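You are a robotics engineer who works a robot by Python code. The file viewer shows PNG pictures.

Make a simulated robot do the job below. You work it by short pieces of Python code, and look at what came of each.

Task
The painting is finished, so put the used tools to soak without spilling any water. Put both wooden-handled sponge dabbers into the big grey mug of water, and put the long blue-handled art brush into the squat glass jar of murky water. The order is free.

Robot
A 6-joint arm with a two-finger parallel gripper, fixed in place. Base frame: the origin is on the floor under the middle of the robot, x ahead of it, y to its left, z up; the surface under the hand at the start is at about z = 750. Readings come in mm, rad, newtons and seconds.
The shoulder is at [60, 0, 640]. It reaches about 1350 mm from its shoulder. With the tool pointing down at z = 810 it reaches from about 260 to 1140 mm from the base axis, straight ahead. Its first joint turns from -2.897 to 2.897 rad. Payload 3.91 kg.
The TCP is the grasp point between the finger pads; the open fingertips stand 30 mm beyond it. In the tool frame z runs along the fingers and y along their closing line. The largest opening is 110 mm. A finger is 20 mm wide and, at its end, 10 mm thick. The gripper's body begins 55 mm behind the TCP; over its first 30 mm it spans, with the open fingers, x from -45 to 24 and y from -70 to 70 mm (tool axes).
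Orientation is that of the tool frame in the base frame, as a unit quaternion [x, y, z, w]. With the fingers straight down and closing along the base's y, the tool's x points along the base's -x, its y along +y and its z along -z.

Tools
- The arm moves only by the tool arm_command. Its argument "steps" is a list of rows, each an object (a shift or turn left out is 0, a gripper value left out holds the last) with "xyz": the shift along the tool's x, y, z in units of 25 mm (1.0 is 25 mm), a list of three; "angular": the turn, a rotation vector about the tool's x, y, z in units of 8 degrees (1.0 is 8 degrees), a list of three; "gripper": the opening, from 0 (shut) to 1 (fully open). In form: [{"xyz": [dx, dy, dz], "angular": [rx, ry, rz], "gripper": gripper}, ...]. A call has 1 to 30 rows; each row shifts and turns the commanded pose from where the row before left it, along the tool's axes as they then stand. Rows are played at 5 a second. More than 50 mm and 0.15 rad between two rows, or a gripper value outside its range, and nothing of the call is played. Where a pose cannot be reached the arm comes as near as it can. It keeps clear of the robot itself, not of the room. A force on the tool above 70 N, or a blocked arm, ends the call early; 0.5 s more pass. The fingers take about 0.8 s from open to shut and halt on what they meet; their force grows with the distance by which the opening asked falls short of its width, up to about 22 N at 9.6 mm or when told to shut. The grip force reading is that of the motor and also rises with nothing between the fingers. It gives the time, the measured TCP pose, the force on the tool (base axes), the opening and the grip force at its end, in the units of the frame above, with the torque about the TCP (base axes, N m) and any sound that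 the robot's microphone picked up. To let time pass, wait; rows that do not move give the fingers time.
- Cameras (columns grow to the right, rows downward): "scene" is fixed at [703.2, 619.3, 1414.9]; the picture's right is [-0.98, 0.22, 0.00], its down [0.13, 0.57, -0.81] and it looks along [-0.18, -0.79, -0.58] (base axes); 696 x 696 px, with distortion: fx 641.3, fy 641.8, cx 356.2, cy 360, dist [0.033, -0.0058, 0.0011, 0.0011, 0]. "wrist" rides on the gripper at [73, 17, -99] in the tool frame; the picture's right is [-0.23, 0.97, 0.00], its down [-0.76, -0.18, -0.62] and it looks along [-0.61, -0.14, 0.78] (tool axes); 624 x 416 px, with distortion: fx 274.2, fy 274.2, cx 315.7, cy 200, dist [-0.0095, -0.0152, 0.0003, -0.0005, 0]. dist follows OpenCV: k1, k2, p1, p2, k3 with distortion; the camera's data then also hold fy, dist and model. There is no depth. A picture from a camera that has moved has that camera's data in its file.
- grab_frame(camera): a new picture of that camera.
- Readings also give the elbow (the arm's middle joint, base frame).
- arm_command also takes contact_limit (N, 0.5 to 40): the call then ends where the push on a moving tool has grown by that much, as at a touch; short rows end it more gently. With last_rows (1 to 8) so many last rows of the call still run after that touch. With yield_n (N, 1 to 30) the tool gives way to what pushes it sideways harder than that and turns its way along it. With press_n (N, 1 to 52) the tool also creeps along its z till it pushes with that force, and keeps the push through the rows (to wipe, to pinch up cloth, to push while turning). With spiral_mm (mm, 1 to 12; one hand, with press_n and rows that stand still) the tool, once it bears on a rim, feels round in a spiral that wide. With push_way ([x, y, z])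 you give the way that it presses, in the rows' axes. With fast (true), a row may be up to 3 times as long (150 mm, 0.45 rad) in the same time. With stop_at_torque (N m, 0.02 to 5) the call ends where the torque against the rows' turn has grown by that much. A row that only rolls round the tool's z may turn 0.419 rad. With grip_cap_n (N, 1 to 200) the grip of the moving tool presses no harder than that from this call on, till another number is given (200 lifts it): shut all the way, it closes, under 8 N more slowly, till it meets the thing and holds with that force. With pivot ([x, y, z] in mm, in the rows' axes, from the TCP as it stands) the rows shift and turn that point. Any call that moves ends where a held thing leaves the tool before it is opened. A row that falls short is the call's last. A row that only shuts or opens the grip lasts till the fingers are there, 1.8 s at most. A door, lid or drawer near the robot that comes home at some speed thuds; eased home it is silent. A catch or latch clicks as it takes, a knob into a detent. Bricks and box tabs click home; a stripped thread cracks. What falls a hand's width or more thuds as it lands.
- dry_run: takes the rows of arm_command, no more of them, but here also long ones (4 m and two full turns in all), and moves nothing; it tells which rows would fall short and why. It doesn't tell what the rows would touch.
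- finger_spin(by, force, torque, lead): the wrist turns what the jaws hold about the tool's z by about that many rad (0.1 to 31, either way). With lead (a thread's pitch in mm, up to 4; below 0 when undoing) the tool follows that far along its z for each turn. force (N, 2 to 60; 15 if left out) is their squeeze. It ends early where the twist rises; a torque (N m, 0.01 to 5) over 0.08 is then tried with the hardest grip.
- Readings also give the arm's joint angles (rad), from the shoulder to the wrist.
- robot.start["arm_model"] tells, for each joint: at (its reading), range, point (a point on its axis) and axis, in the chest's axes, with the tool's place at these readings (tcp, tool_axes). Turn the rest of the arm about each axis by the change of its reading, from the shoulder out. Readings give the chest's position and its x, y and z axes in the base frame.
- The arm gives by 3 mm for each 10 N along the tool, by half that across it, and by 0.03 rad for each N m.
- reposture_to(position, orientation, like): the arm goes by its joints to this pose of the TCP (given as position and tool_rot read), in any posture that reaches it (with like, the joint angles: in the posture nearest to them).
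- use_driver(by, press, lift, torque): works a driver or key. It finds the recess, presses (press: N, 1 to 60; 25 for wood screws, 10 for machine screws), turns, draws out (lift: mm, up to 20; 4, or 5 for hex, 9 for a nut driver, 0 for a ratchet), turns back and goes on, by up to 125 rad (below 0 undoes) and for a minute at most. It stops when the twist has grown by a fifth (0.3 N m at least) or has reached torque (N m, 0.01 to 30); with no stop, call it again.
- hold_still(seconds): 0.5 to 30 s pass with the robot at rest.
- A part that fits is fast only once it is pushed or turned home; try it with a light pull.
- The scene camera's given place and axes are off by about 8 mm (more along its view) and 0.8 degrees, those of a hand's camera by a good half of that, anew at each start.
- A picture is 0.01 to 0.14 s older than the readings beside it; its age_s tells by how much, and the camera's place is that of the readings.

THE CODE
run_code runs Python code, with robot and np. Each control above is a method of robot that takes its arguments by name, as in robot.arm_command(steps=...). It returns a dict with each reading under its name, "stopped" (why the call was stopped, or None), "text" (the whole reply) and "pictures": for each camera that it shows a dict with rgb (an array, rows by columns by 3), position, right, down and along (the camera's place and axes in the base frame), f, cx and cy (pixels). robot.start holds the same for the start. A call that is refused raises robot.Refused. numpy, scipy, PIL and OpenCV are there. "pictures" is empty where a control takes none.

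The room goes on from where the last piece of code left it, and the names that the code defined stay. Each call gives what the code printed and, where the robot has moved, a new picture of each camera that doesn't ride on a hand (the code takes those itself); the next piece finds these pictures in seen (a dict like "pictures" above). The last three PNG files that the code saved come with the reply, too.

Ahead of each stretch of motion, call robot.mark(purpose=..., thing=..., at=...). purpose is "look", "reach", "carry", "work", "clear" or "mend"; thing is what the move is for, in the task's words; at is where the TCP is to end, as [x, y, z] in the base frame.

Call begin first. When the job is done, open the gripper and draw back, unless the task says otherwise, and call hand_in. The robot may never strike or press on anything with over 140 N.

Request:
begin()

```text
The code runs in /workdir/runs/start0.
time: 0.0
position: [560.5, 52.8, 1206.1]
tool_rot: [0.0, 1.0, 0.0, -0.001]
force: [0.2, 0.2, 0.1]
moment: [0.0, 0.01, 0.0]
width: 110.1
finger_force: 0.1
joint angles: [-0.106, -0.112, 0.0, 1.435, 0.0, 1.817, 0.106]
elbow: [38.5, -2.5, 1235.8]
chest position: [61.0, 0.8, 638.9]
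chest axes: [[1.0, 0.0, -0.0024], [0.0, 1.0, -0.0002], [0.0024, 0.0002, 1.0]]
at 0 s; pictures: scene
```

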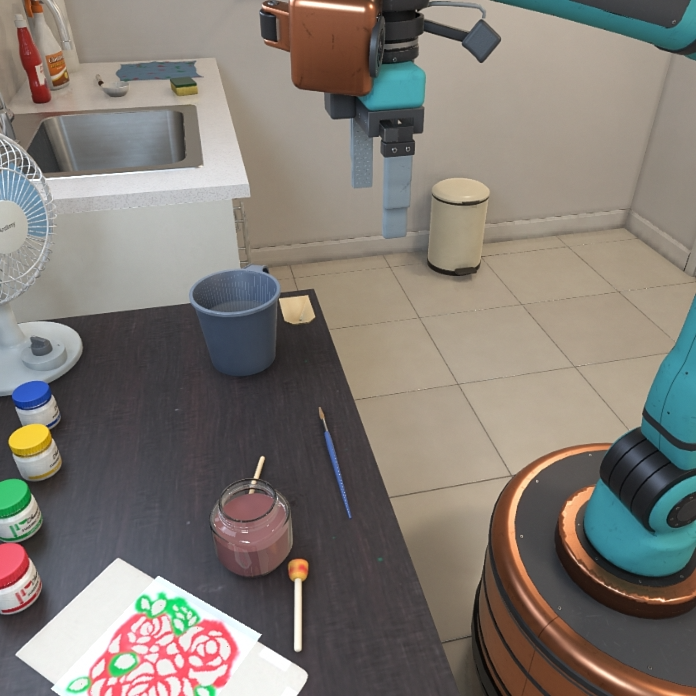

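```python
from PIL import Image
import cv2
print(robot.start.keys())
print(robot.start['arm_model'])
s=robot.grab_frame(camera='scene'); w=robot.grab_frame(camera='wrist')
print(s['text']); print(w['text'])
S=s['pictures']['scene']; W=w['pictures']['wrist']
print({k:v for k,v in S.items() if k!='rgb'}); print({k:v for k,v in W.items() if k!='rgb'})
Image.fromarray(S['rgb']).crop((150,240,430,680)).resize((840,1320),Image.LANCZOS).save('s0.png')
Image.fromarray(W['rgb']).resize((1248,832),Image.LANCZOS).save('w0.png')
```

```text
dict_keys(['stopped', 'text', 'time', 'position', 'tool_rot', 'force', 'moment', 'width', 'finger_force', 'joint angles', 'elbow', 'chest position', 'chest axes', 'pictures', 'arm_model'])
{'at': [-0.10699, -0.1117, 0.0, 1.43501, -0.00017, 1.81689, 0.10681], 'range': [[-2.86234, 2.86234], [-1.46608, 2.05949], [0.0, 0.0], [0.03491, 2.56563], [-2.86234, 2.86234], [-2.00713, 2.00713], [-3.00197, 3.00197]], 'point': [[-1.2, -0.1, -149.3], [-1.5, -0.1, 0.7], [-21.7, -2.2, 177.3], [-23.0, -2.3, 594.9], [134.3, 14.5, 683.0], [492.8, 53.0, 775.0], [493.1, 53.0, 705.0]], 'axis': [[0.0024, 0.0002, -1.0], [-0.1067, 0.9943, -0.0001], [0.0, 0.0, 0.0], [-0.1067, 0.9943, -0.0001], [0.9634, 0.1034, 0.2473], [-0.1067, 0.9943, -0.0003], [0.0038, 0.0001, -1.0]], 'slides': [False, False, False, False, False, False, False], 'tcp': [493.6, 53.0, 570.0], 'tool_axes': [[-1.0, 0.0, -0.0038], [0.0, 1.0, 0.0001], [0.0038, 0.0001, -1.0]]}
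taken
taken
{'position': array([ 703.2,  619.3, 1414.9]), 'right': array([-0.9756,  0.2197,  0.    ]), 'down': array([ 0.1274,  0.5656, -0.8148]), 'along': array([-0.179 , -0.7949, -0.5798]), 'f': 641.3, 'cx': 356.2, 'cy': 360.0, 'fy': 641.8, 'dist': array([ 0.033 , -0.0058,  0.0011,  0.0011,  0.    ]), 'model': 'radial', 'age_s': 0.061}
{'position': array([ 485.1,   69.7, 1306.8]), 'right': array([2.264e-01, 9.740e-01, 9.000e-04]), 'down': array([ 0.7625, -0.1779,  0.6221]), 'along': array([ 0.6061, -0.1403, -0.7829]), 'f': 274.2, 'cx': 315.7, 'cy': 200.0, 'fy': 274.2, 'dist': array([-0.0095, -0.0152,  0.0003, -0.0005,  0.    ]), 'model': 'radial', 'age_s': 0.023}
at 0 s; pictures: s0.png, w0.png
```

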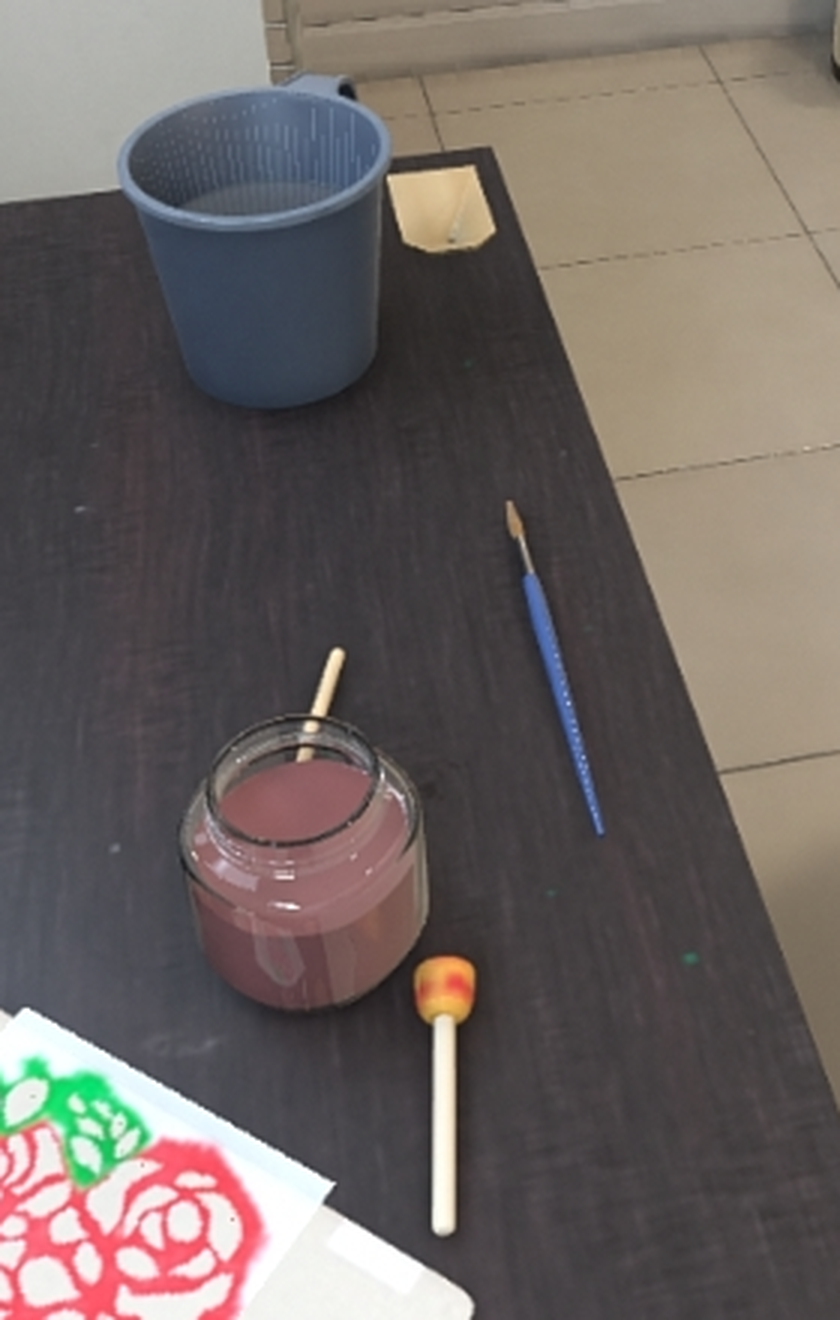

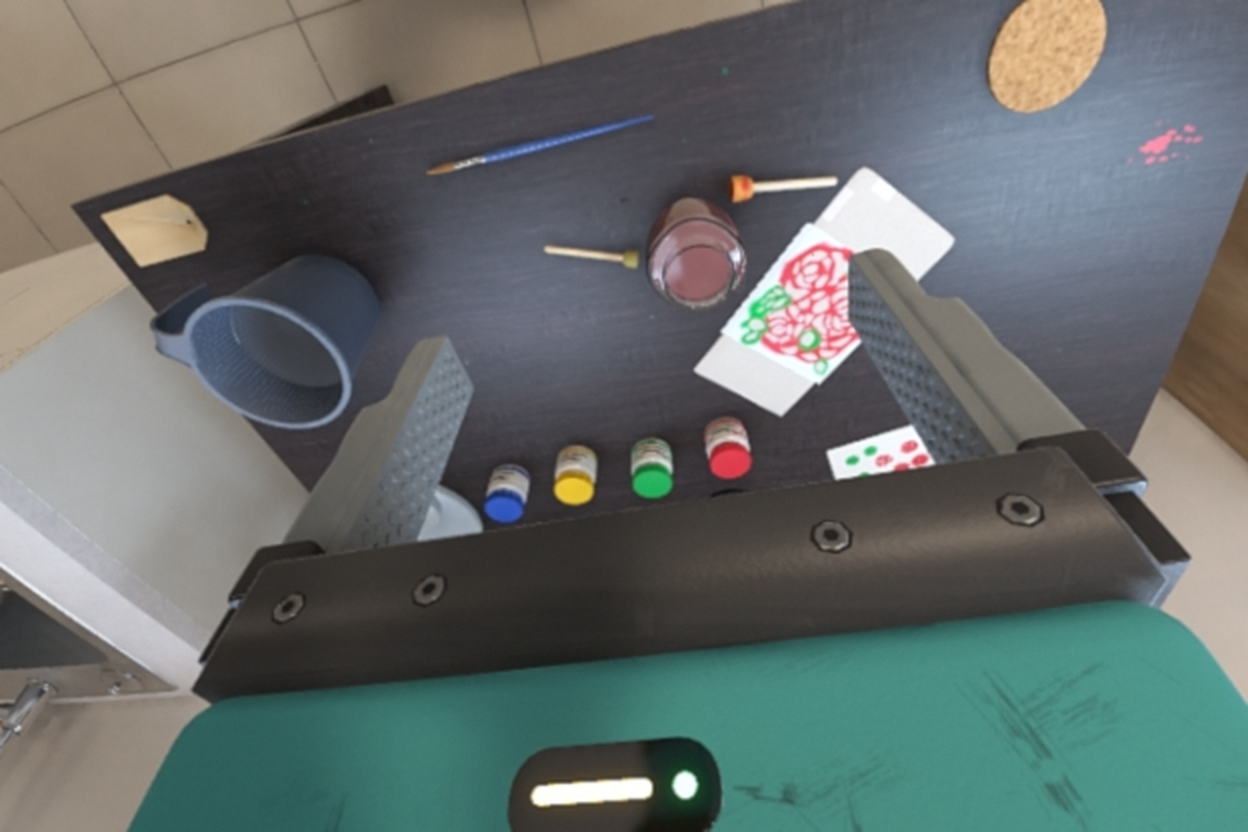

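```python
from scipy.spatial.transform import Rotation as Rot
np.set_printoptions(precision=3,suppress=True,linewidth=160)
def Kmat(P): return np.array([[P['f'],0,P['cx']],[0,P.get('fy',P['f']),P['cy']],[0,0,1.]])
def ray(P,u,v):
    x,y=cv2.undistortPoints(np.array([[[u,v]]],float),Kmat(P),np.array(P['dist'],float))[0,0]
    d=x*np.array(P['right'])+y*np.array(P['down'])+np.array(P['along'])
    return np.array(P['position'],float),d/np.linalg.norm(d)
def onz(P,u,v,z):
    o,d=ray(P,u,v); return o+d*(z-o[2])/d[2]
def proj(P,X):
    X=np.atleast_2d(X).astype(float)-np.array(P['position'])
    C=X@np.array([P['right'],P['down'],P['along']]).T
    return cv2.projectPoints(C,np.zeros(3),np.zeros(3),Kmat(P),np.array(P['dist'],float))[0][:,0]
def tri(*obs):
    A=np.zeros((3,3));b=np.zeros(3);rs=[]
    for P,u,v in obs:
        o,d=ray(P,u,v);M=np.eye(3)-np.outer(d,d);A+=M;b+=M@o;rs.append((o,M))
    X=np.linalg.solve(A,b); return X,[round(float(np.linalg.norm(M@(X-o))),1) for o,M in rs]
from PIL import ImageDraw
def crop(P,box,k,name,pts=None,grid=10):
    im=Image.fromarray(P['rgb']).crop(box).resize(((box[2]-box[0])*k,(box[3]-box[1])*k),Image.BICUBIC)
    d=ImageDraw.Draw(im)
    if grid:
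        for u in range(-(-box[0]//grid)*grid,box[2],grid):
            x=(u-box[0]+.5)*k; d.line([x,0,x,8],fill='yellow'); d.text((x+2,8),str(u),fill='yellow')
        for v in range(-(-box[1]//grid)*grid,box[3],grid):
            y=(v-box[1]+.5)*k; d.line([0,y,8,y],fill='yellow'); d.text((10,y-5),str(v),fill='yellow')
    if pts is not None:
        for u,v in pts:
            x=(u-box[0]+.5)*k;y=(v-box[1]+.5)*k; d.ellipse([x-1.5,y-1.5,x+1.5,y+1.5],fill='cyan')
    im.save(name)
S0,W0=S,W
crop(W0,(200,40,430,170),6,'a.png')
crop(W0,(20,80,210,230),6,'b.png')
crop(S0,(190,390,390,670),5,'c.png')
```

```text
at 0 s; pictures: a.png, b.png, c.png
```

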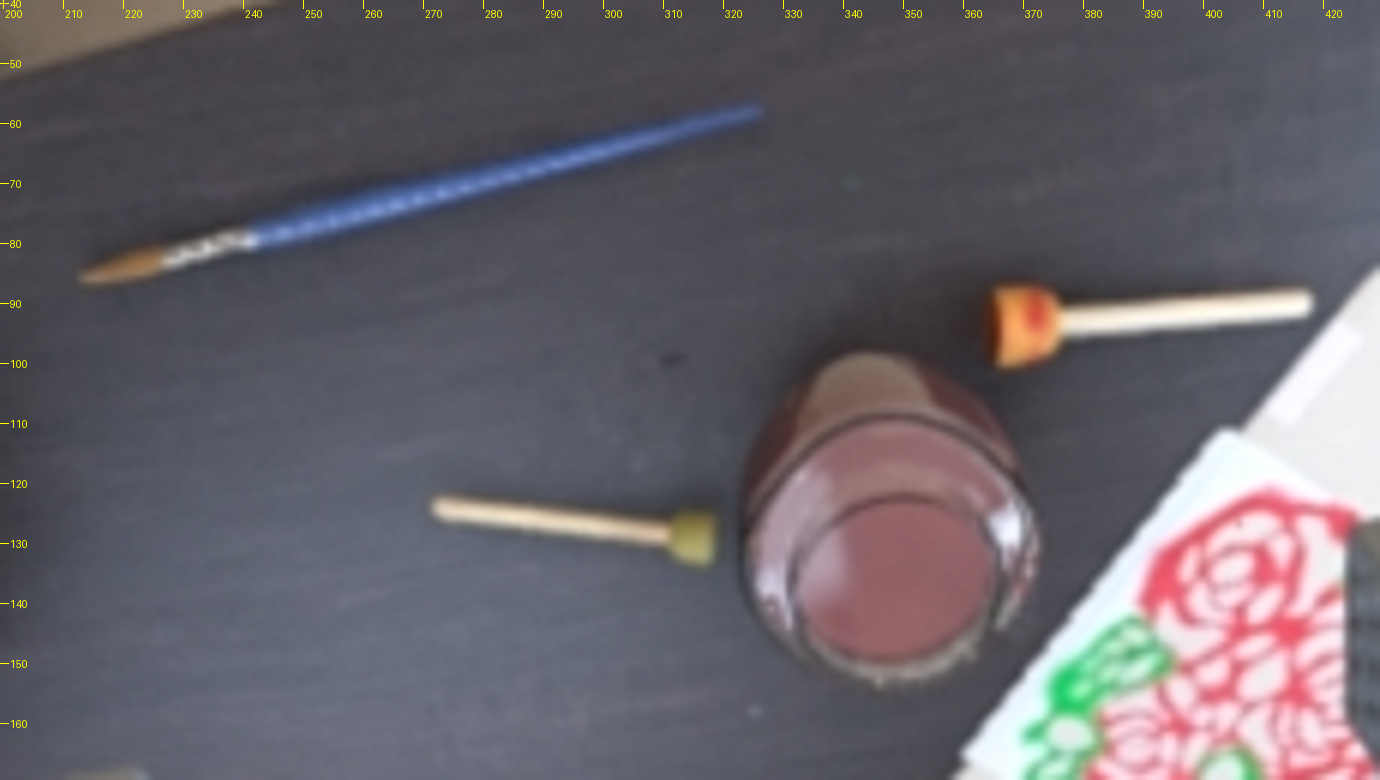

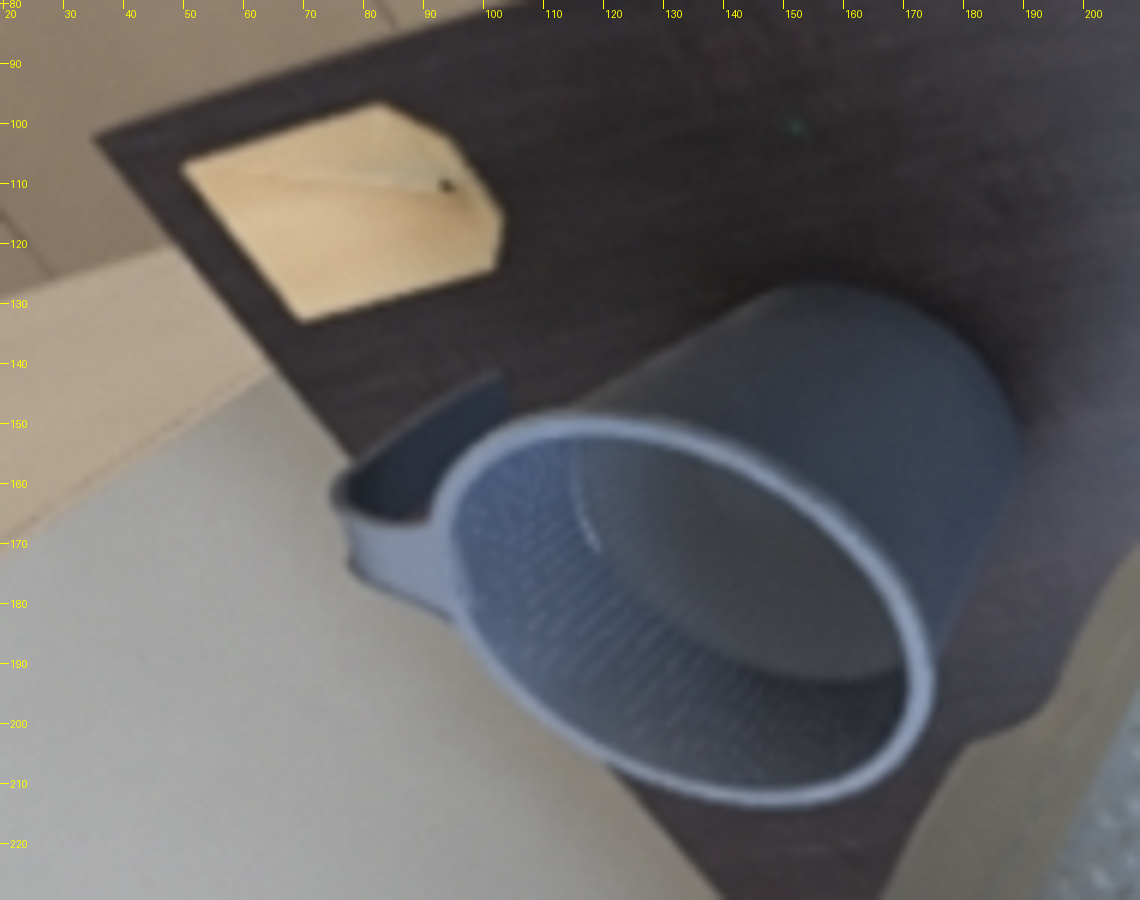

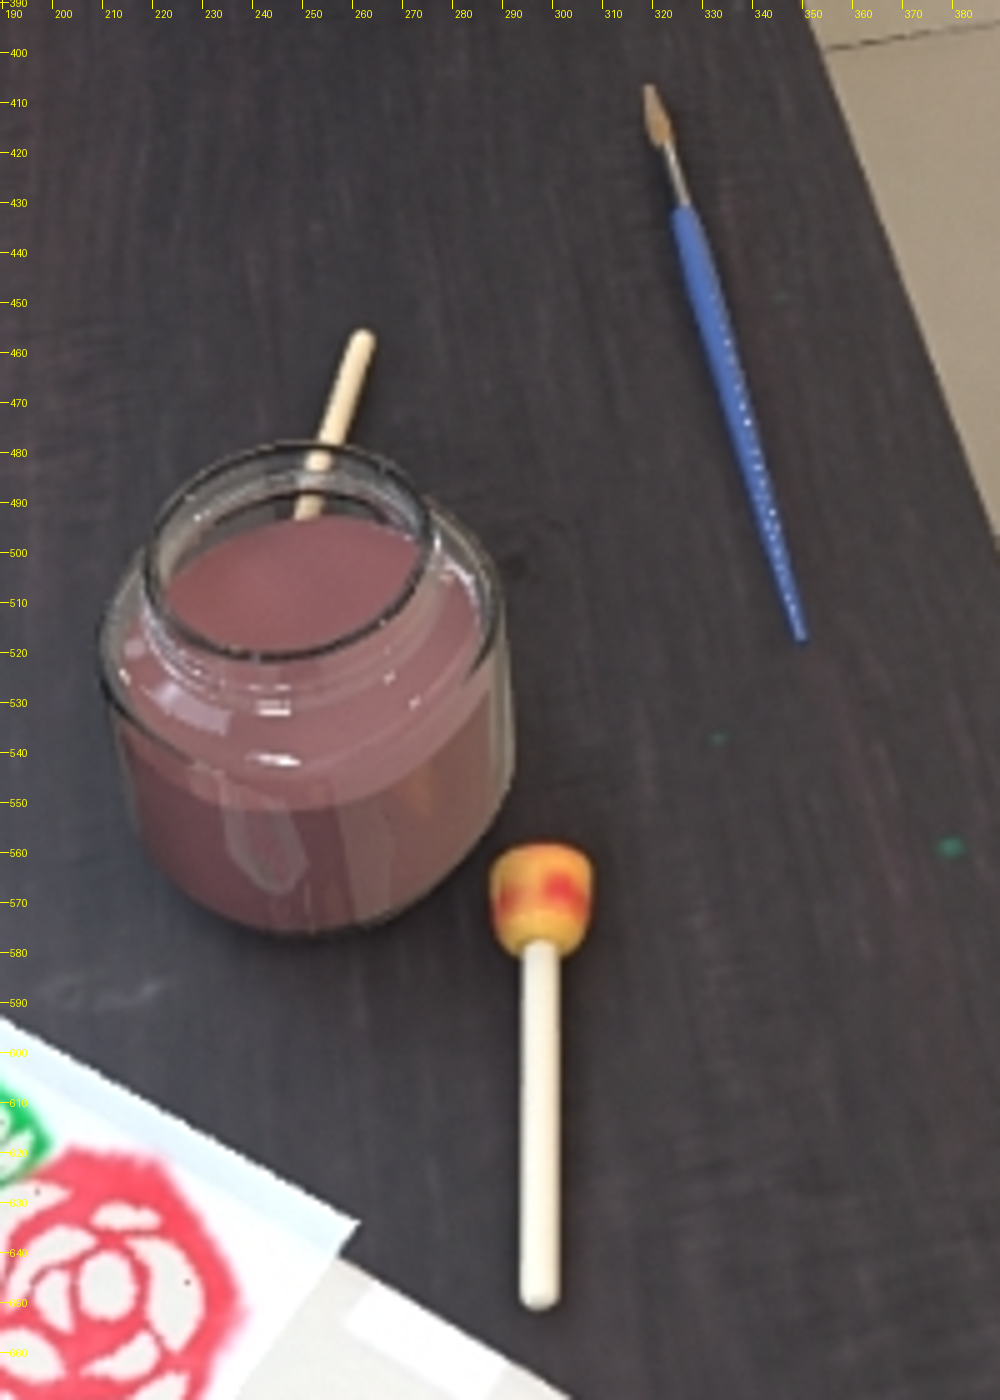

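```python
def cp(box,k,x,y): return (box[0]+x/k-.5, box[1]+y/k-.5)
A=lambda x,y:cp((200,40),6,x,y); B=lambda x,y:cp((20,80),6,x,y); C=lambda x,y:cp((190,390),5,x,y); D=lambda x,y:cp((150,240),3,x,y)
pairs={'brush tip':(A(78,279),C(648,85)),'ferrule/blue':(A(255,237),C(684,208)),'brush end':(A(763,110),C(803,642)),
'd1 end':(A(1313,302),C(539,1300)),'d1 neck':(A(1060,323),C(541,945)),'d2 end':(A(432,507),C(365,333)),
'green dot':(A(852,182),C(718,738)),'paper corner':(A(1226,428),C(360,1222)),'table corner':(B(92,135),D(492,147)),
'tag c1':(B(180,165),D(474,166)),'tag c2':(B(302,324),D(386,175)),'tagdot':(B(447,186),D(451,240)),'gdot2':(B(797,127),D(467,364)),'whitedot':(A(755,711),D(115,848)),'gdot3':((725/2-.5,71/2-.5),C(951,847))}
for k,(a,b) in pairs.items():
    print(k,*tri((W0,*a),(S0,*b)),onz(W0,*a,750),onz(S0,*b,750))
crop(S0,(175,250,325,390),8,'a.png')
crop(S0,(0,540,330,696),4,'b.png')
crop(W0,(330,70,490,220),7,'c.png')
```

```text
brush tip [ 588.925 -153.233  771.142] [0.1, 0.1] [ 592.957 -161.993  750.   ] [ 585.228 -178.661  750.   ]
ferrule/blue [589.169 -93.678 772.019] [0.7, 0.7] [ 594.113 -100.758  750.   ] [ 584.685 -117.581  750.   ]
brush end [589.802  66.709 762.199] [2.9, 2.9] [594.874  65.463 750.   ] [585.161  57.994 750.   ]
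d1 end [683.805 228.342 761.114] [3.8, 3.8] [691.574 230.238 750.   ] [680.095 223.745 750.   ]
d1 neck [670.319 146.785 768.593] [3.1, 3.1] [679.834 148.241 750.   ] [666.598 135.087 750.   ]
d2 end [687.664 -70.825 763.502] [1.0, 1.0] [693.657 -74.826 750.   ] [686.548 -84.298 750.   ]
green dot [616.718  89.349 758.642] [2.7, 2.7] [621.42   88.551 750.   ] [613.175  83.954 750.   ]
paper corner [719.931 200.097 759.093] [4.4, 4.4] [728.208 200.718 750.   ] [716.313 196.904 750.   ]
table corner [ 532.511 -514.373  776.079] [4.9, 4.9] [ 530.64  -538.362  750.   ] [ 528.858 -567.042  750.   ]
tag c1 [ 548.864 -491.261  776.433] [4.5, 4.5] [ 548.102 -514.908  750.   ] [ 545.567 -543.144  750.   ]
tag c2 [ 607.75  -493.505  775.582] [4.2, 4.2] [ 609.861 -516.263  750.   ] [ 606.773 -544.11   750.   ]
tagdot [ 577.949 -407.283  774.141] [3.5, 3.5] [ 578.984 -425.885  750.   ] [ 575.747 -450.214  750.   ]
gdot2 [ 589.013 -283.861  767.281] [1.8, 1.8] [ 590.653 -293.922  750.   ] [ 587.362 -309.798  750.   ]
whitedot [795.59   20.973 755.308] [1.7, 1.7] [800.348  19.742 750.   ] [794.911  17.575 750.   ]
gdot3 [568.086 134.085 758.531] [3.6, 3.6] [572.781 133.681 750.   ] [563.067 129.487 750.   ]
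at 0 s; pictures: a.png, b.png, c.png
```

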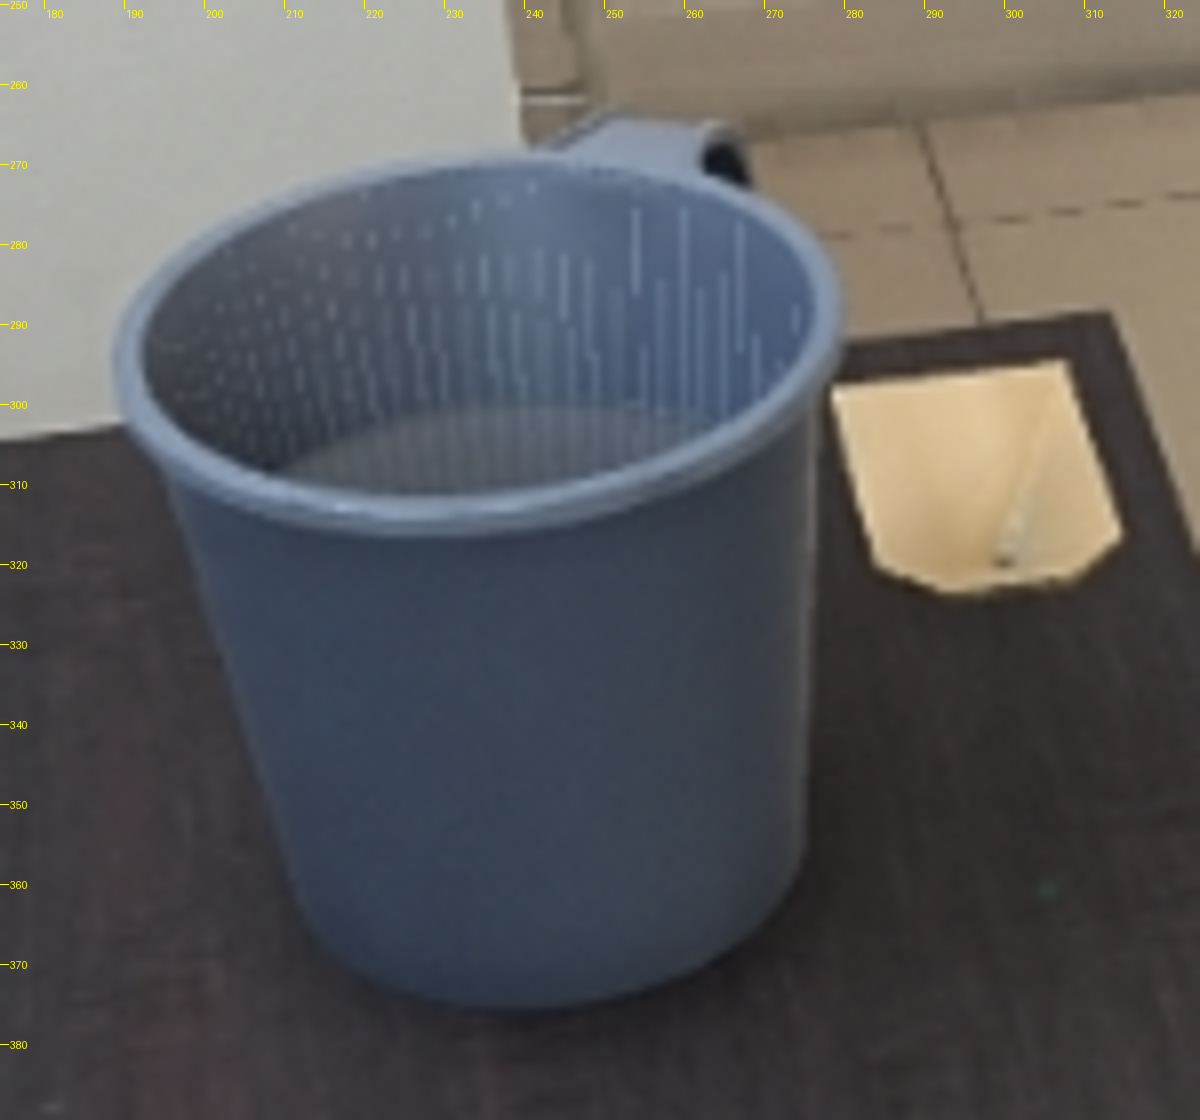

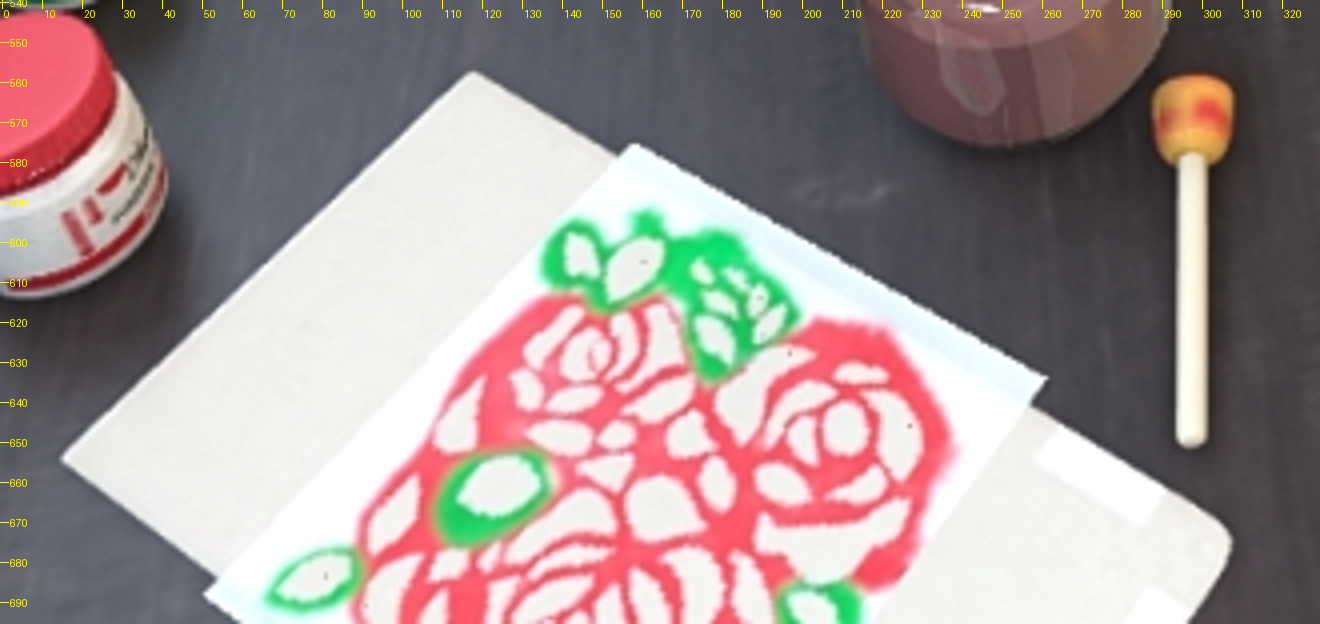

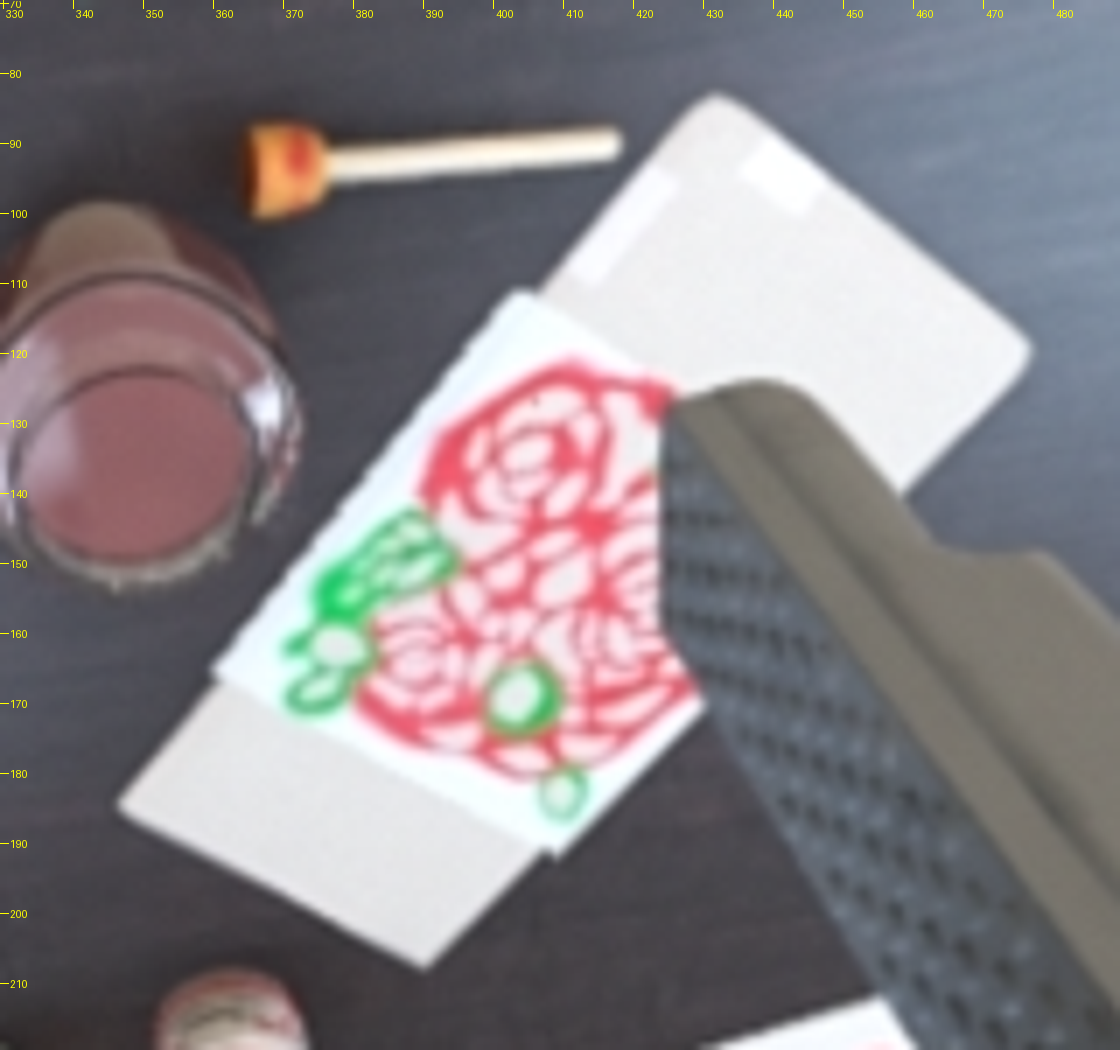

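```python
p0=np.array(robot.start['position']);R0=Rot.from_quat(robot.start['tool_rot'])
tips=np.array([[sx*10,sy*y,30] for sy in(-1,1) for y in (55,65) for sx in(-1,1)])
T=p0+R0.apply(tips)
print(np.c_[tips,proj(S0,T),proj(W0,T)])
crop(S0,(310,80,440,250),8,'a.png',proj(S0,T))
crop(W0,(130,150,270,290),8,'b.png',proj(W0,T))
crop(W0,(400,105,560,250),8,'c.png',proj(W0,T))
```

```text
[[-10.    -55.     30.    349.375 189.751 230.85  194.236]
 [ 10.    -55.     30.    368.411 188.137 215.966 166.357]
 [-10.    -65.     30.    347.334 186.303 215.487 197.233]
 [ 10.    -65.     30.    366.155 184.727 199.555 169.862]
 [-10.     55.     30.    375.574 233.962 419.245 157.663]
 [ 10.     55.     30.    397.348 231.825 419.289 123.477]
 [-10.     65.     30.    378.36  238.659 438.178 154.01 ]
 [ 10.     65.     30.    400.422 236.462 439.878 119.201]]
at 0 s; pictures: a.png, b.png, c.png
```

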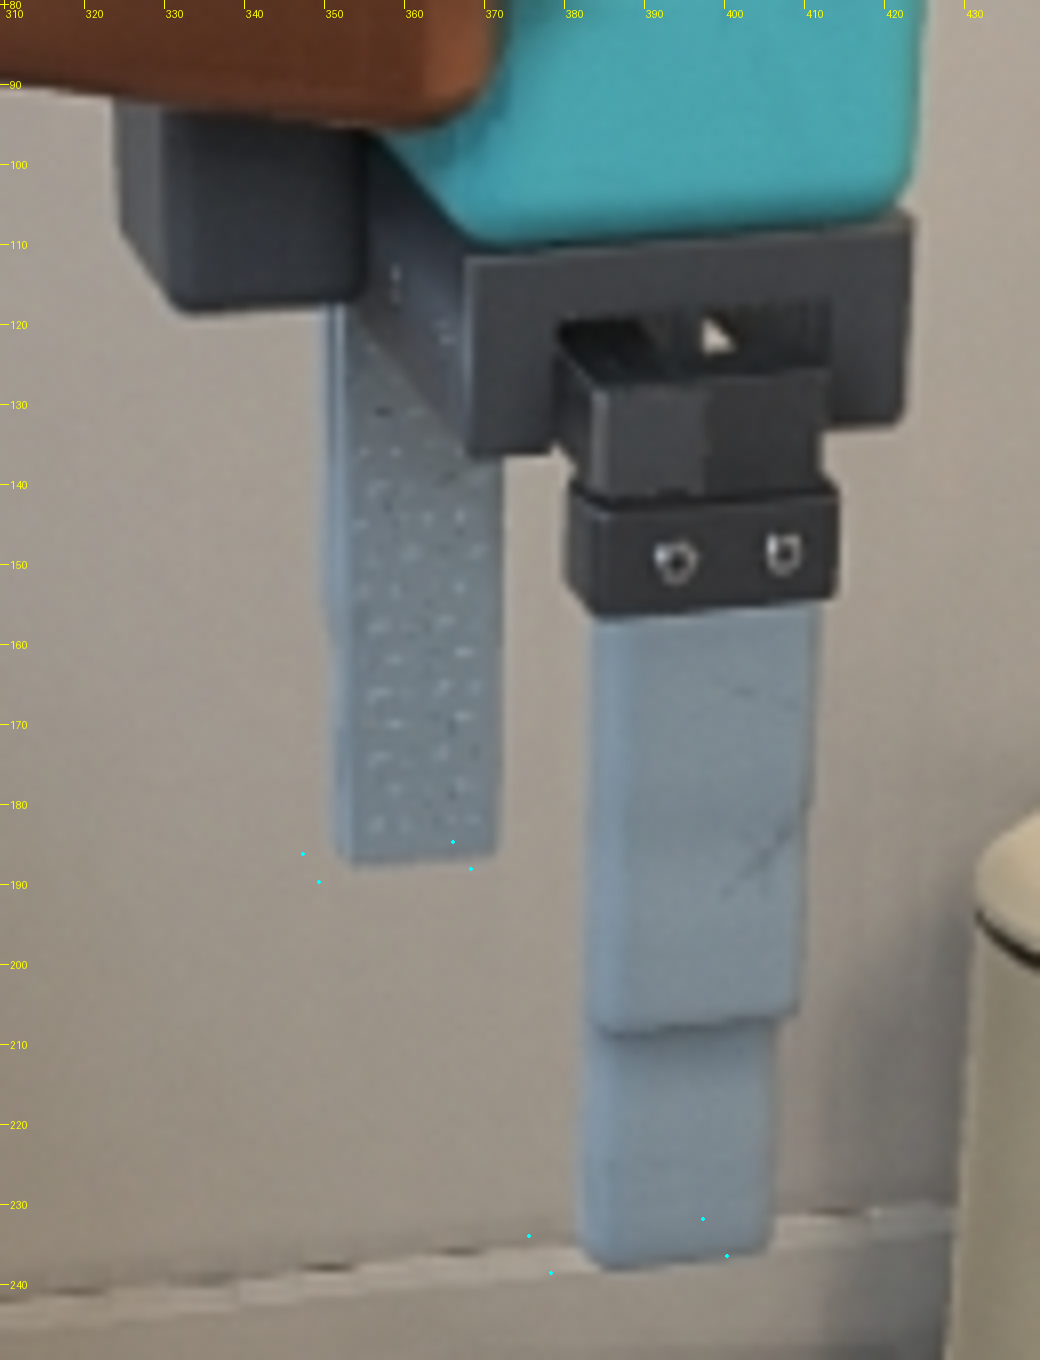

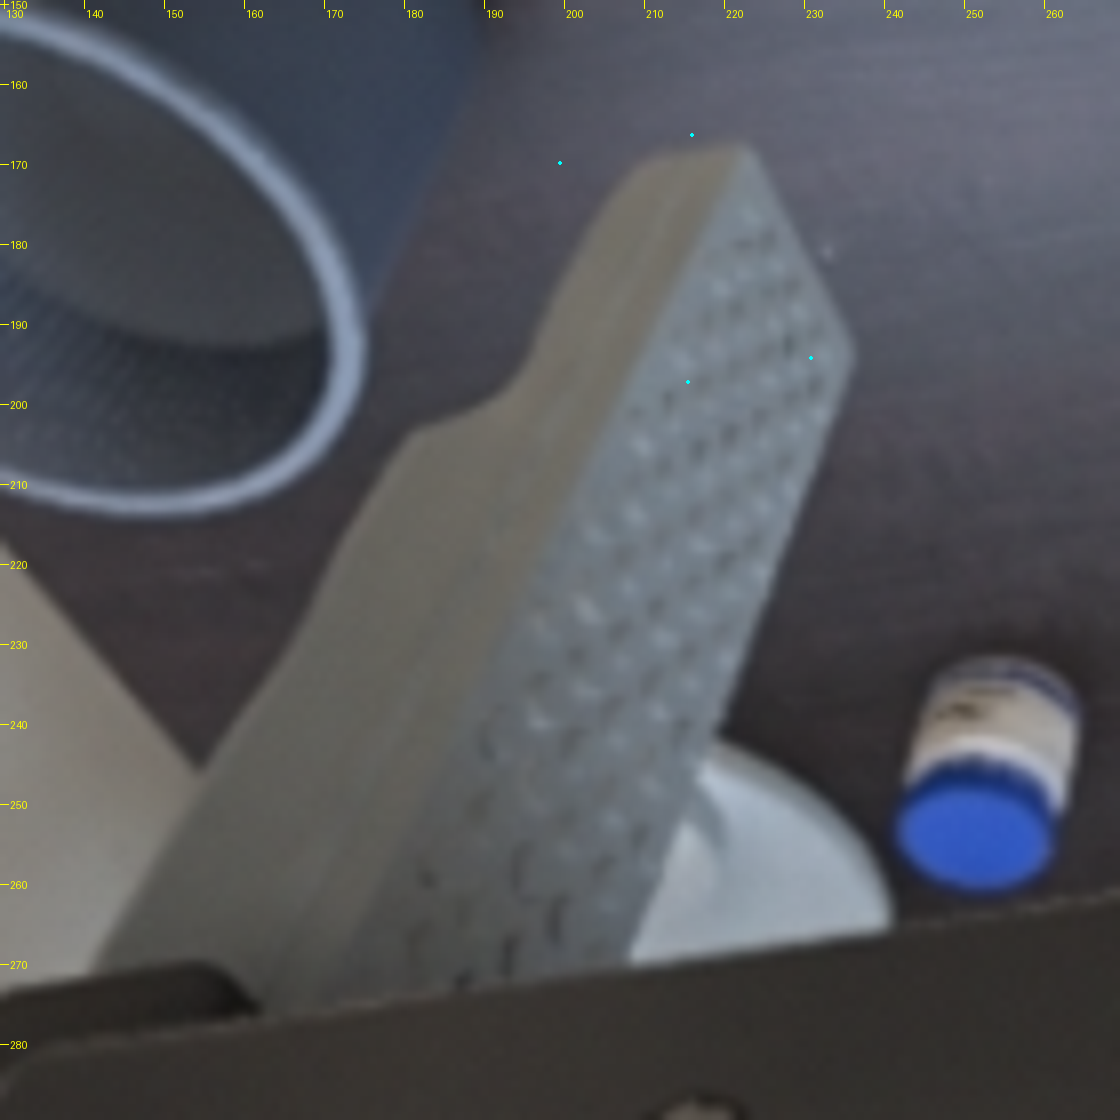

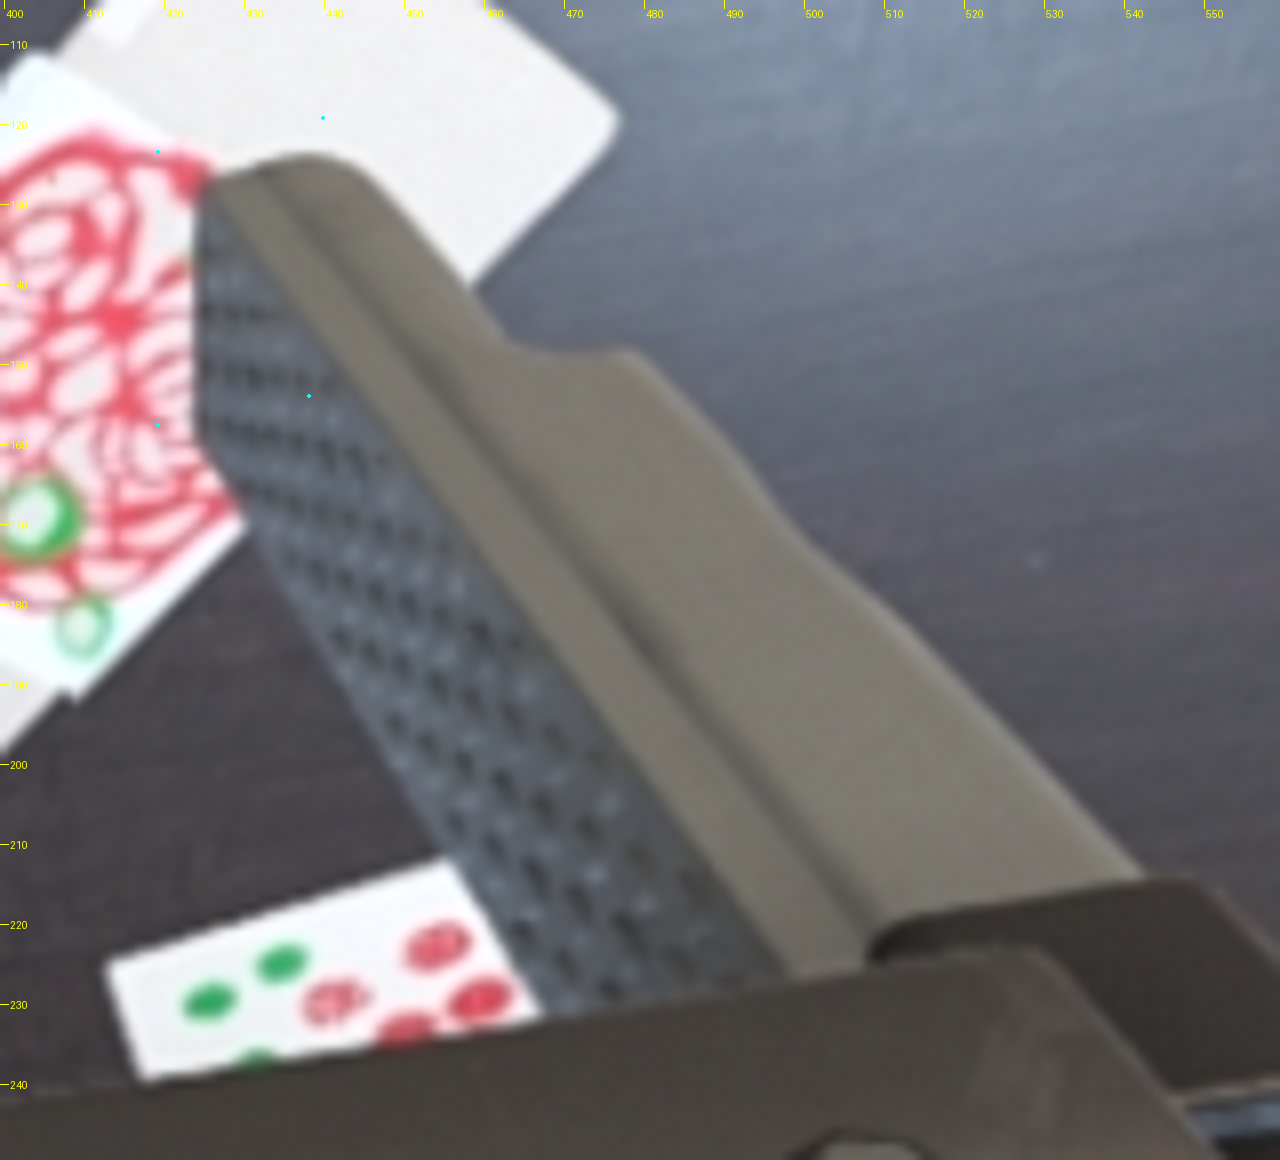

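```python
from scipy.optimize import least_squares
def corr(P,c):
    M=np.array([P['right'],P['down'],P['along']]).T
    U,_,Vt=np.linalg.svd(M);M=U@Vt
    M2=M@Rot.from_rotvec(np.radians(c[3:6])).as_matrix()
    Q=dict(P);Q['position']=np.array(P['position'])+M@c[:3];Q['right'],Q['down'],Q['along']=M2.T
    return Q
E=lambda x,y:cp((0,540),4,x,y); F=lambda x,y:cp((330,70),7,x,y); G=lambda x,y:cp((175,250),8,x,y)
pics={'S0':S0,'W0':W0}
# name: (height over table or None, sigma, {pic:uv})
pts={}
for k,(a,b) in pairs.items(): pts[k]=[None,0,{'W0':a,'S0':b}]
for k in ['green dot','table corner','gdot2','whitedot','gdot3']: pts[k][0:2]=[0,.2]
pts['table corner'][2]['S0']=G(1111,311); pts['gdot2'][2]['S0']=G(1048,888); pts['tag c1'][2]['S0']=G(1067,361); pts['tag c2'][2]['S0']=G(831,385);pts['tagdot'][2]['S0']=G(1005,560)
pts['paper corner'][0:2]=[1,1]
pts['card1']=[.5,.7,{'W0':F(116,805),'S0':E(472,70)}]
pts['card2']=[.5,.7,{'W0':F(425,970),'S0':E(60,459)}]
pts['pap2']=[1,1,{'W0':F(210,671),'S0':E(634,143)}]
pts['pap3']=[1,1,{'W0':F(556,860),'S0':E(203,594)}]
pts['leaf']=[1,1,{'W0':F(520,697),'S0':E(497,490)}]
pts['leaf2']=[1,1,{'W0':F(562,794),'S0':E(316,578)}]
known=[] # (pic, X, uv, sigma px)
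H=lambda x,y:cp((310,80),8,x,y); I=lambda x,y:cp((130,150),8,x,y); J=lambda x,y:cp((400,105),8,x,y)
tw=lambda v:p0+R0.apply(v)
known+=[('S0',tw([-10,-55,30]),H(349,868),1.),('S0',tw([10,-55,30]),H(498,855),1.),('S0',tw([0,65,30]),H(686,1268),1.2),
 ('W0',tw([10,-55,30]),I(742,140),1.),('W0',tw([-10,-55,30]),I(859,355),1.),('W0',tw([10,55,30]),J(196,181),1.),('W0',tw([-10,55,30]),J(194,445),1.)]
state={'cs':np.zeros(6),'cw':np.zeros(6),'zt':750.}
ZT=(750,6)
def cam(n,cs=None,cw=None):
    return corr(pics[n],(state['cs'] if cs is None else cs) if n[0]=='S' else (state['cw'] if cw is None else cw))
def bundle(verbose=True):
    names=list(pts)
    X0=[tri(*[(cam(n),*uv) for n,uv in pts[k][2].items()])[0] for k in names]
    def res(x):
        cs,cw,zt=x[:6],x[6:12],x[12];X=x[13:].reshape(-1,3)
        cams={n:cam(n,cs,cw) for n in pics}
        r=[cs/np.array([5,5,8,.5,.5,.5]),cw/np.array([2.7,2.7,4,.3,.3,.3]),[(zt-ZT[0])/ZT[1]]]
        for k,Xk in zip(names,X):
            h,sg,ob=pts[k]
            if h is not None: r.append([(Xk[2]-zt-h)/sg])
            for n,uv in ob.items(): r.append((proj(cams[n],Xk)[0]-uv)/.5)
        for n,Xk,uv,sg in known: r.append((proj(cams[n],Xk)[0]-uv)/sg)
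        return np.concatenate(r)
    o=least_squares(res,np.r_[state['cs'],state['cw'],state['zt'],np.ravel(X0)],loss='soft_l1',f_scale=2)
    sd=np.sqrt(np.diag(np.linalg.inv(o.jac.T@o.jac)))
    state.update(cs=o.x[:6],cw=o.x[6:12],zt=o.x[12],X=dict(zip(names,o.x[13:].reshape(-1,3))))
    print('cs',o.x[:6],'cw',o.x[6:12],'zt',o.x[12],'+-',sd[12],'rms',np.sqrt(np.mean(o.fun**2)))
    if verbose:
        for i,k in enumerate(names): print(k,state['X'][k].round(1),sd[13+3*i:16+3*i].round(1),[ (n,(proj(cam(n),state['X'][k])[0]-uv).round(1).tolist()) for n,uv in pts[k][2].items()])
        for n,Xk,uv,sg in known: print(n,(proj(cam(n),Xk)[0]-uv).round(1))
bundle()
def fitcircle(obs,x0):
    def res(x):
        r=[]
        for n,uvs in obs.items():
            c=cam(n)
            for uv in uvs: r.append(np.linalg.norm(onz(c,*uv,x[2])[:2]-x[:2])-x[3])
        return r
    o=least_squares(res,x0);return o.x,np.std(o.fun)
mugobs={'S0':[G(*p) for p in[(128,355),(200,255),(350,183),(520,160),(700,183),(826,290),(750,425),(600,490),(420,512),(230,478)]],
'W0':[B(*p) for p in[(442,520),(480,452),(580,422),(720,450),(850,540),(922,680),(880,770),(770,799),(620,758),(490,640)]]}
jarobs={'S0':[C(*p) for p in[(149,570),(190,492),(300,445),(400,475),(430,540),(380,620),(265,659),(180,630)]],
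'W0':[A(*p) for p in[(790,590),(825,522),(900,495),(975,518),(1003,580),(965,650),(885,677),(815,650)]]}
print('mug',fitcircle(mugobs,[700,-300,890,65]));print('jar',fitcircle(jarobs,[720,90,830,30]))
```

```text
cs [-6.21  -7.552  6.221 -0.631  0.123  0.389] cw [-2.412 -0.718 -2.166 -0.082 -0.137 -0.613] zt 749.882363287194 +- 3.6427858134677327 rms 0.42129884483056357
brush tip [ 591.3 -166.4  757.2] [1.7 3.  3.9] [('W0', [-0.0, 0.1]), ('S0', [0.1, 0.0])]
ferrule/blue [ 591.4 -104.7  759.5] [1.6 2.6 3.8] [('W0', [-0.0, 0.1]), ('S0', [0.1, 0.0])]
brush end [591.6  59.7 752.6] [1.5 2.  3.8] [('W0', [0.0, -0.2]), ('S0', [-0.2, -0.0])]
d1 end [686.3 223.5 754.7] [2.  2.2 3.8] [('W0', [-0.0, 0.2]), ('S0', [0.1, 0.0])]
d1 neck [672.9 141.3 761.7] [1.9 2.  3.7] [('W0', [-0.0, 0.1]), ('S0', [0.1, 0.0])]
d2 end [691.2 -79.6 754. ] [2.  2.6 3.8] [('W0', [0.0, -0.1]), ('S0', [-0.0, -0.0])]
green dot [618.9  82.9 749.9] [1.6 1.9 3.6] [('W0', [0.0, 0.0]), ('S0', [0.0, -0.0])]
paper corner [722.5 194.8 751.6] [2.2 2.2 3.7] [('W0', [-0.3, -0.6]), ('S0', [-0.2, 0.1])]
table corner [ 533.  -552.5  749.9] [2.5 6.4 3.7] [('W0', [-0.0, 0.2]), ('S0', [0.2, 0.1])]
tag c1 [ 549.7 -523.9  753.7] [2.4 7.5 5.2] [('W0', [0.0, -0.0]), ('S0', [-0.0, -0.0])]
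tag c2 [ 610.7 -521.   756.9] [2.6 7.2 5. ] [('W0', [0.0, -0.2]), ('S0', [-0.1, -0.1])]
tagdot [ 580.  -433.2  754.1] [2.2 6.  4.7] [('W0', [-0.0, 0.0]), ('S0', [0.0, 0.0])]
gdot2 [ 591.2 -303.3  749.9] [2.  4.  3.6] [('W0', [-0.2, 0.0]), ('S0', [-0.0, 0.3])]
whitedot [799.4  15.2 749.9] [2.6 2.4 3.6] [('W0', [0.1, 0.2]), ('S0', [0.1, -0.1])]
gdot3 [569.5 128.1 749.9] [1.6 1.9 3.6] [('W0', [0.2, -0.2]), ('S0', [-0.2, -0.2])]
card1 [884.8  50.7 750.2] [3.3 2.5 3.7] [('W0', [0.1, 0.4]), ('S0', [0.2, -0.0])]
card2 [983.6 154.1 750.3] [4.1 2.6 3.7] [('W0', [0.2, -0.3]), ('S0', [-0.1, -0.1])]
pap2 [835.5  89.9 750.8] [2.9 2.3 3.7] [('W0', [0.0, 0.1]), ('S0', [0.1, 0.0])]
pap3 [940.3 202.3 751.1] [3.8 2.5 3.8] [('W0', [-0.1, -0.2]), ('S0', [-0.1, 0.0])]
leaf [868.6 191.7 750.8] [3.2 2.4 3.8] [('W0', [0.0, 0.2]), ('S0', [0.1, 0.0])]
leaf2 [912.5 204.9 750.9] [3.6 2.5 3.8] [('W0', [-0.1, 0.2]), ('S0', [0.1, 0.1])]
S0 [-0.2  0. ]
S0 [ 0.4 -0.1]
S0 [-0.4 -0.7]
W0 [ 0.5 -0.3]
W0 [-0.2  0.4]
W0 [ 0.  -0.4]
W0 [-0.4  0.2]
mug (array([ 696.33 , -334.708,  888.993,   71.512]), np.float64(1.0272080720373147))
jar (array([717.572,  74.218, 836.589,  32.295]), np.float64(0.9570895652556336))
at 0 s; pictures: none, as the robot has not moved
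```

```python
cS,cW=cam('S0'),cam('W0')
g=[tw([x,0,z]) for x in range(-140,121,20) for z in range(-200,41,20)]
crop(S0,(230,0,530,250),4,'a.png',proj(cS,g),grid=20)
print('d1 head end',onz(cW,*A(993,327),763),'dia',np.linalg.norm(onz(cW,*A(1003,287),763)-onz(cW,*A(1005,368),763)))
print('d1 handle dia',np.linalg.norm(onz(cS,*C(522,1100),758)-onz(cS,*C(559,1100),758)))
print('d2 neck',onz(cW,*A(670,533),758),'head end',onz(cW,*A(716,539),759),'dia',np.linalg.norm(onz(cW,*A(712,513),759)-onz(cW,*A(707,565),759)))
for z in range(800,860,10):
    print(z,[round(np.linalg.norm(onz(c,*uv,z)[:2]-[696.3,-334.7]),1) for c,uv in [(cS,G(550,405)),(cS,G(350,437)),(cW,B(575,480)),(cW,B(690,642)),(cW,B(830,680))]])
print('mug base',[round(np.linalg.norm(onz(c,*uv,752)[:2]-[696.3,-334.7]),1) for c,uv in [(cS,G(520,1008)),(cS,G(700,970)),(cS,G(360,972)),(cW,B(830,283)),(cW,B(960,340))]])
print('jar base',[round(np.linalg.norm(onz(c,*uv,754)[:2]-[717.6,74.2]),1) for c,uv in [(cS,C(300,935)),(cS,C(200,905)),(cS,C(440,880)),(cW,A(870,352))]])
th=np.linspace(0,2*np.pi,60)
circ=lambda c,r,z:np.c_[c[0]+r*np.cos(th),c[1]+r*np.sin(th),0*th+z]
crop(S0,(190,450,330,600),8,'b.png',proj(cS,np.r_[circ((717.6,74.2),32.3,836.6),circ((717.6,74.2),47,756),circ((717.6,74.2),45,802)]))
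```

```text
d1 head end [668.872 119.878 763.   ] dia 26.024913131856305
d1 handle dia 8.404820606982975
d2 neck [717.369   0.743 758.   ] head end [722.659  16.26  759.   ] dia 19.655806077536596
800 [np.float64(119.0), np.float64(118.7), np.float64(89.2), np.float64(104.0), np.float64(93.1)]
810 [np.float64(101.8), np.float64(102.3), np.float64(80.9), np.float64(93.0), np.float64(83.7)]
820 [np.float64(84.8), np.float64(86.0), np.float64(73.1), np.float64(82.0), np.float64(74.7)]
830 [np.float64(67.8), np.float64(70.2), np.float64(66.1), np.float64(71.0), np.float64(66.2)]
840 [np.float64(50.9), np.float64(55.2), np.float64(60.0), np.float64(60.0), np.float64(58.4)]
850 [np.float64(34.4), np.float64(41.9), np.float64(55.3), np.float64(49.0), np.float64(51.5)]
mug base [np.float64(51.6), np.float64(53.1), np.float64(53.1), np.float64(54.1), np.float64(52.2)]
jar base [np.float64(46.8), np.float64(46.0), np.float64(44.8), np.float64(46.7)]
at 0 s; pictures: a.png, b.png
```

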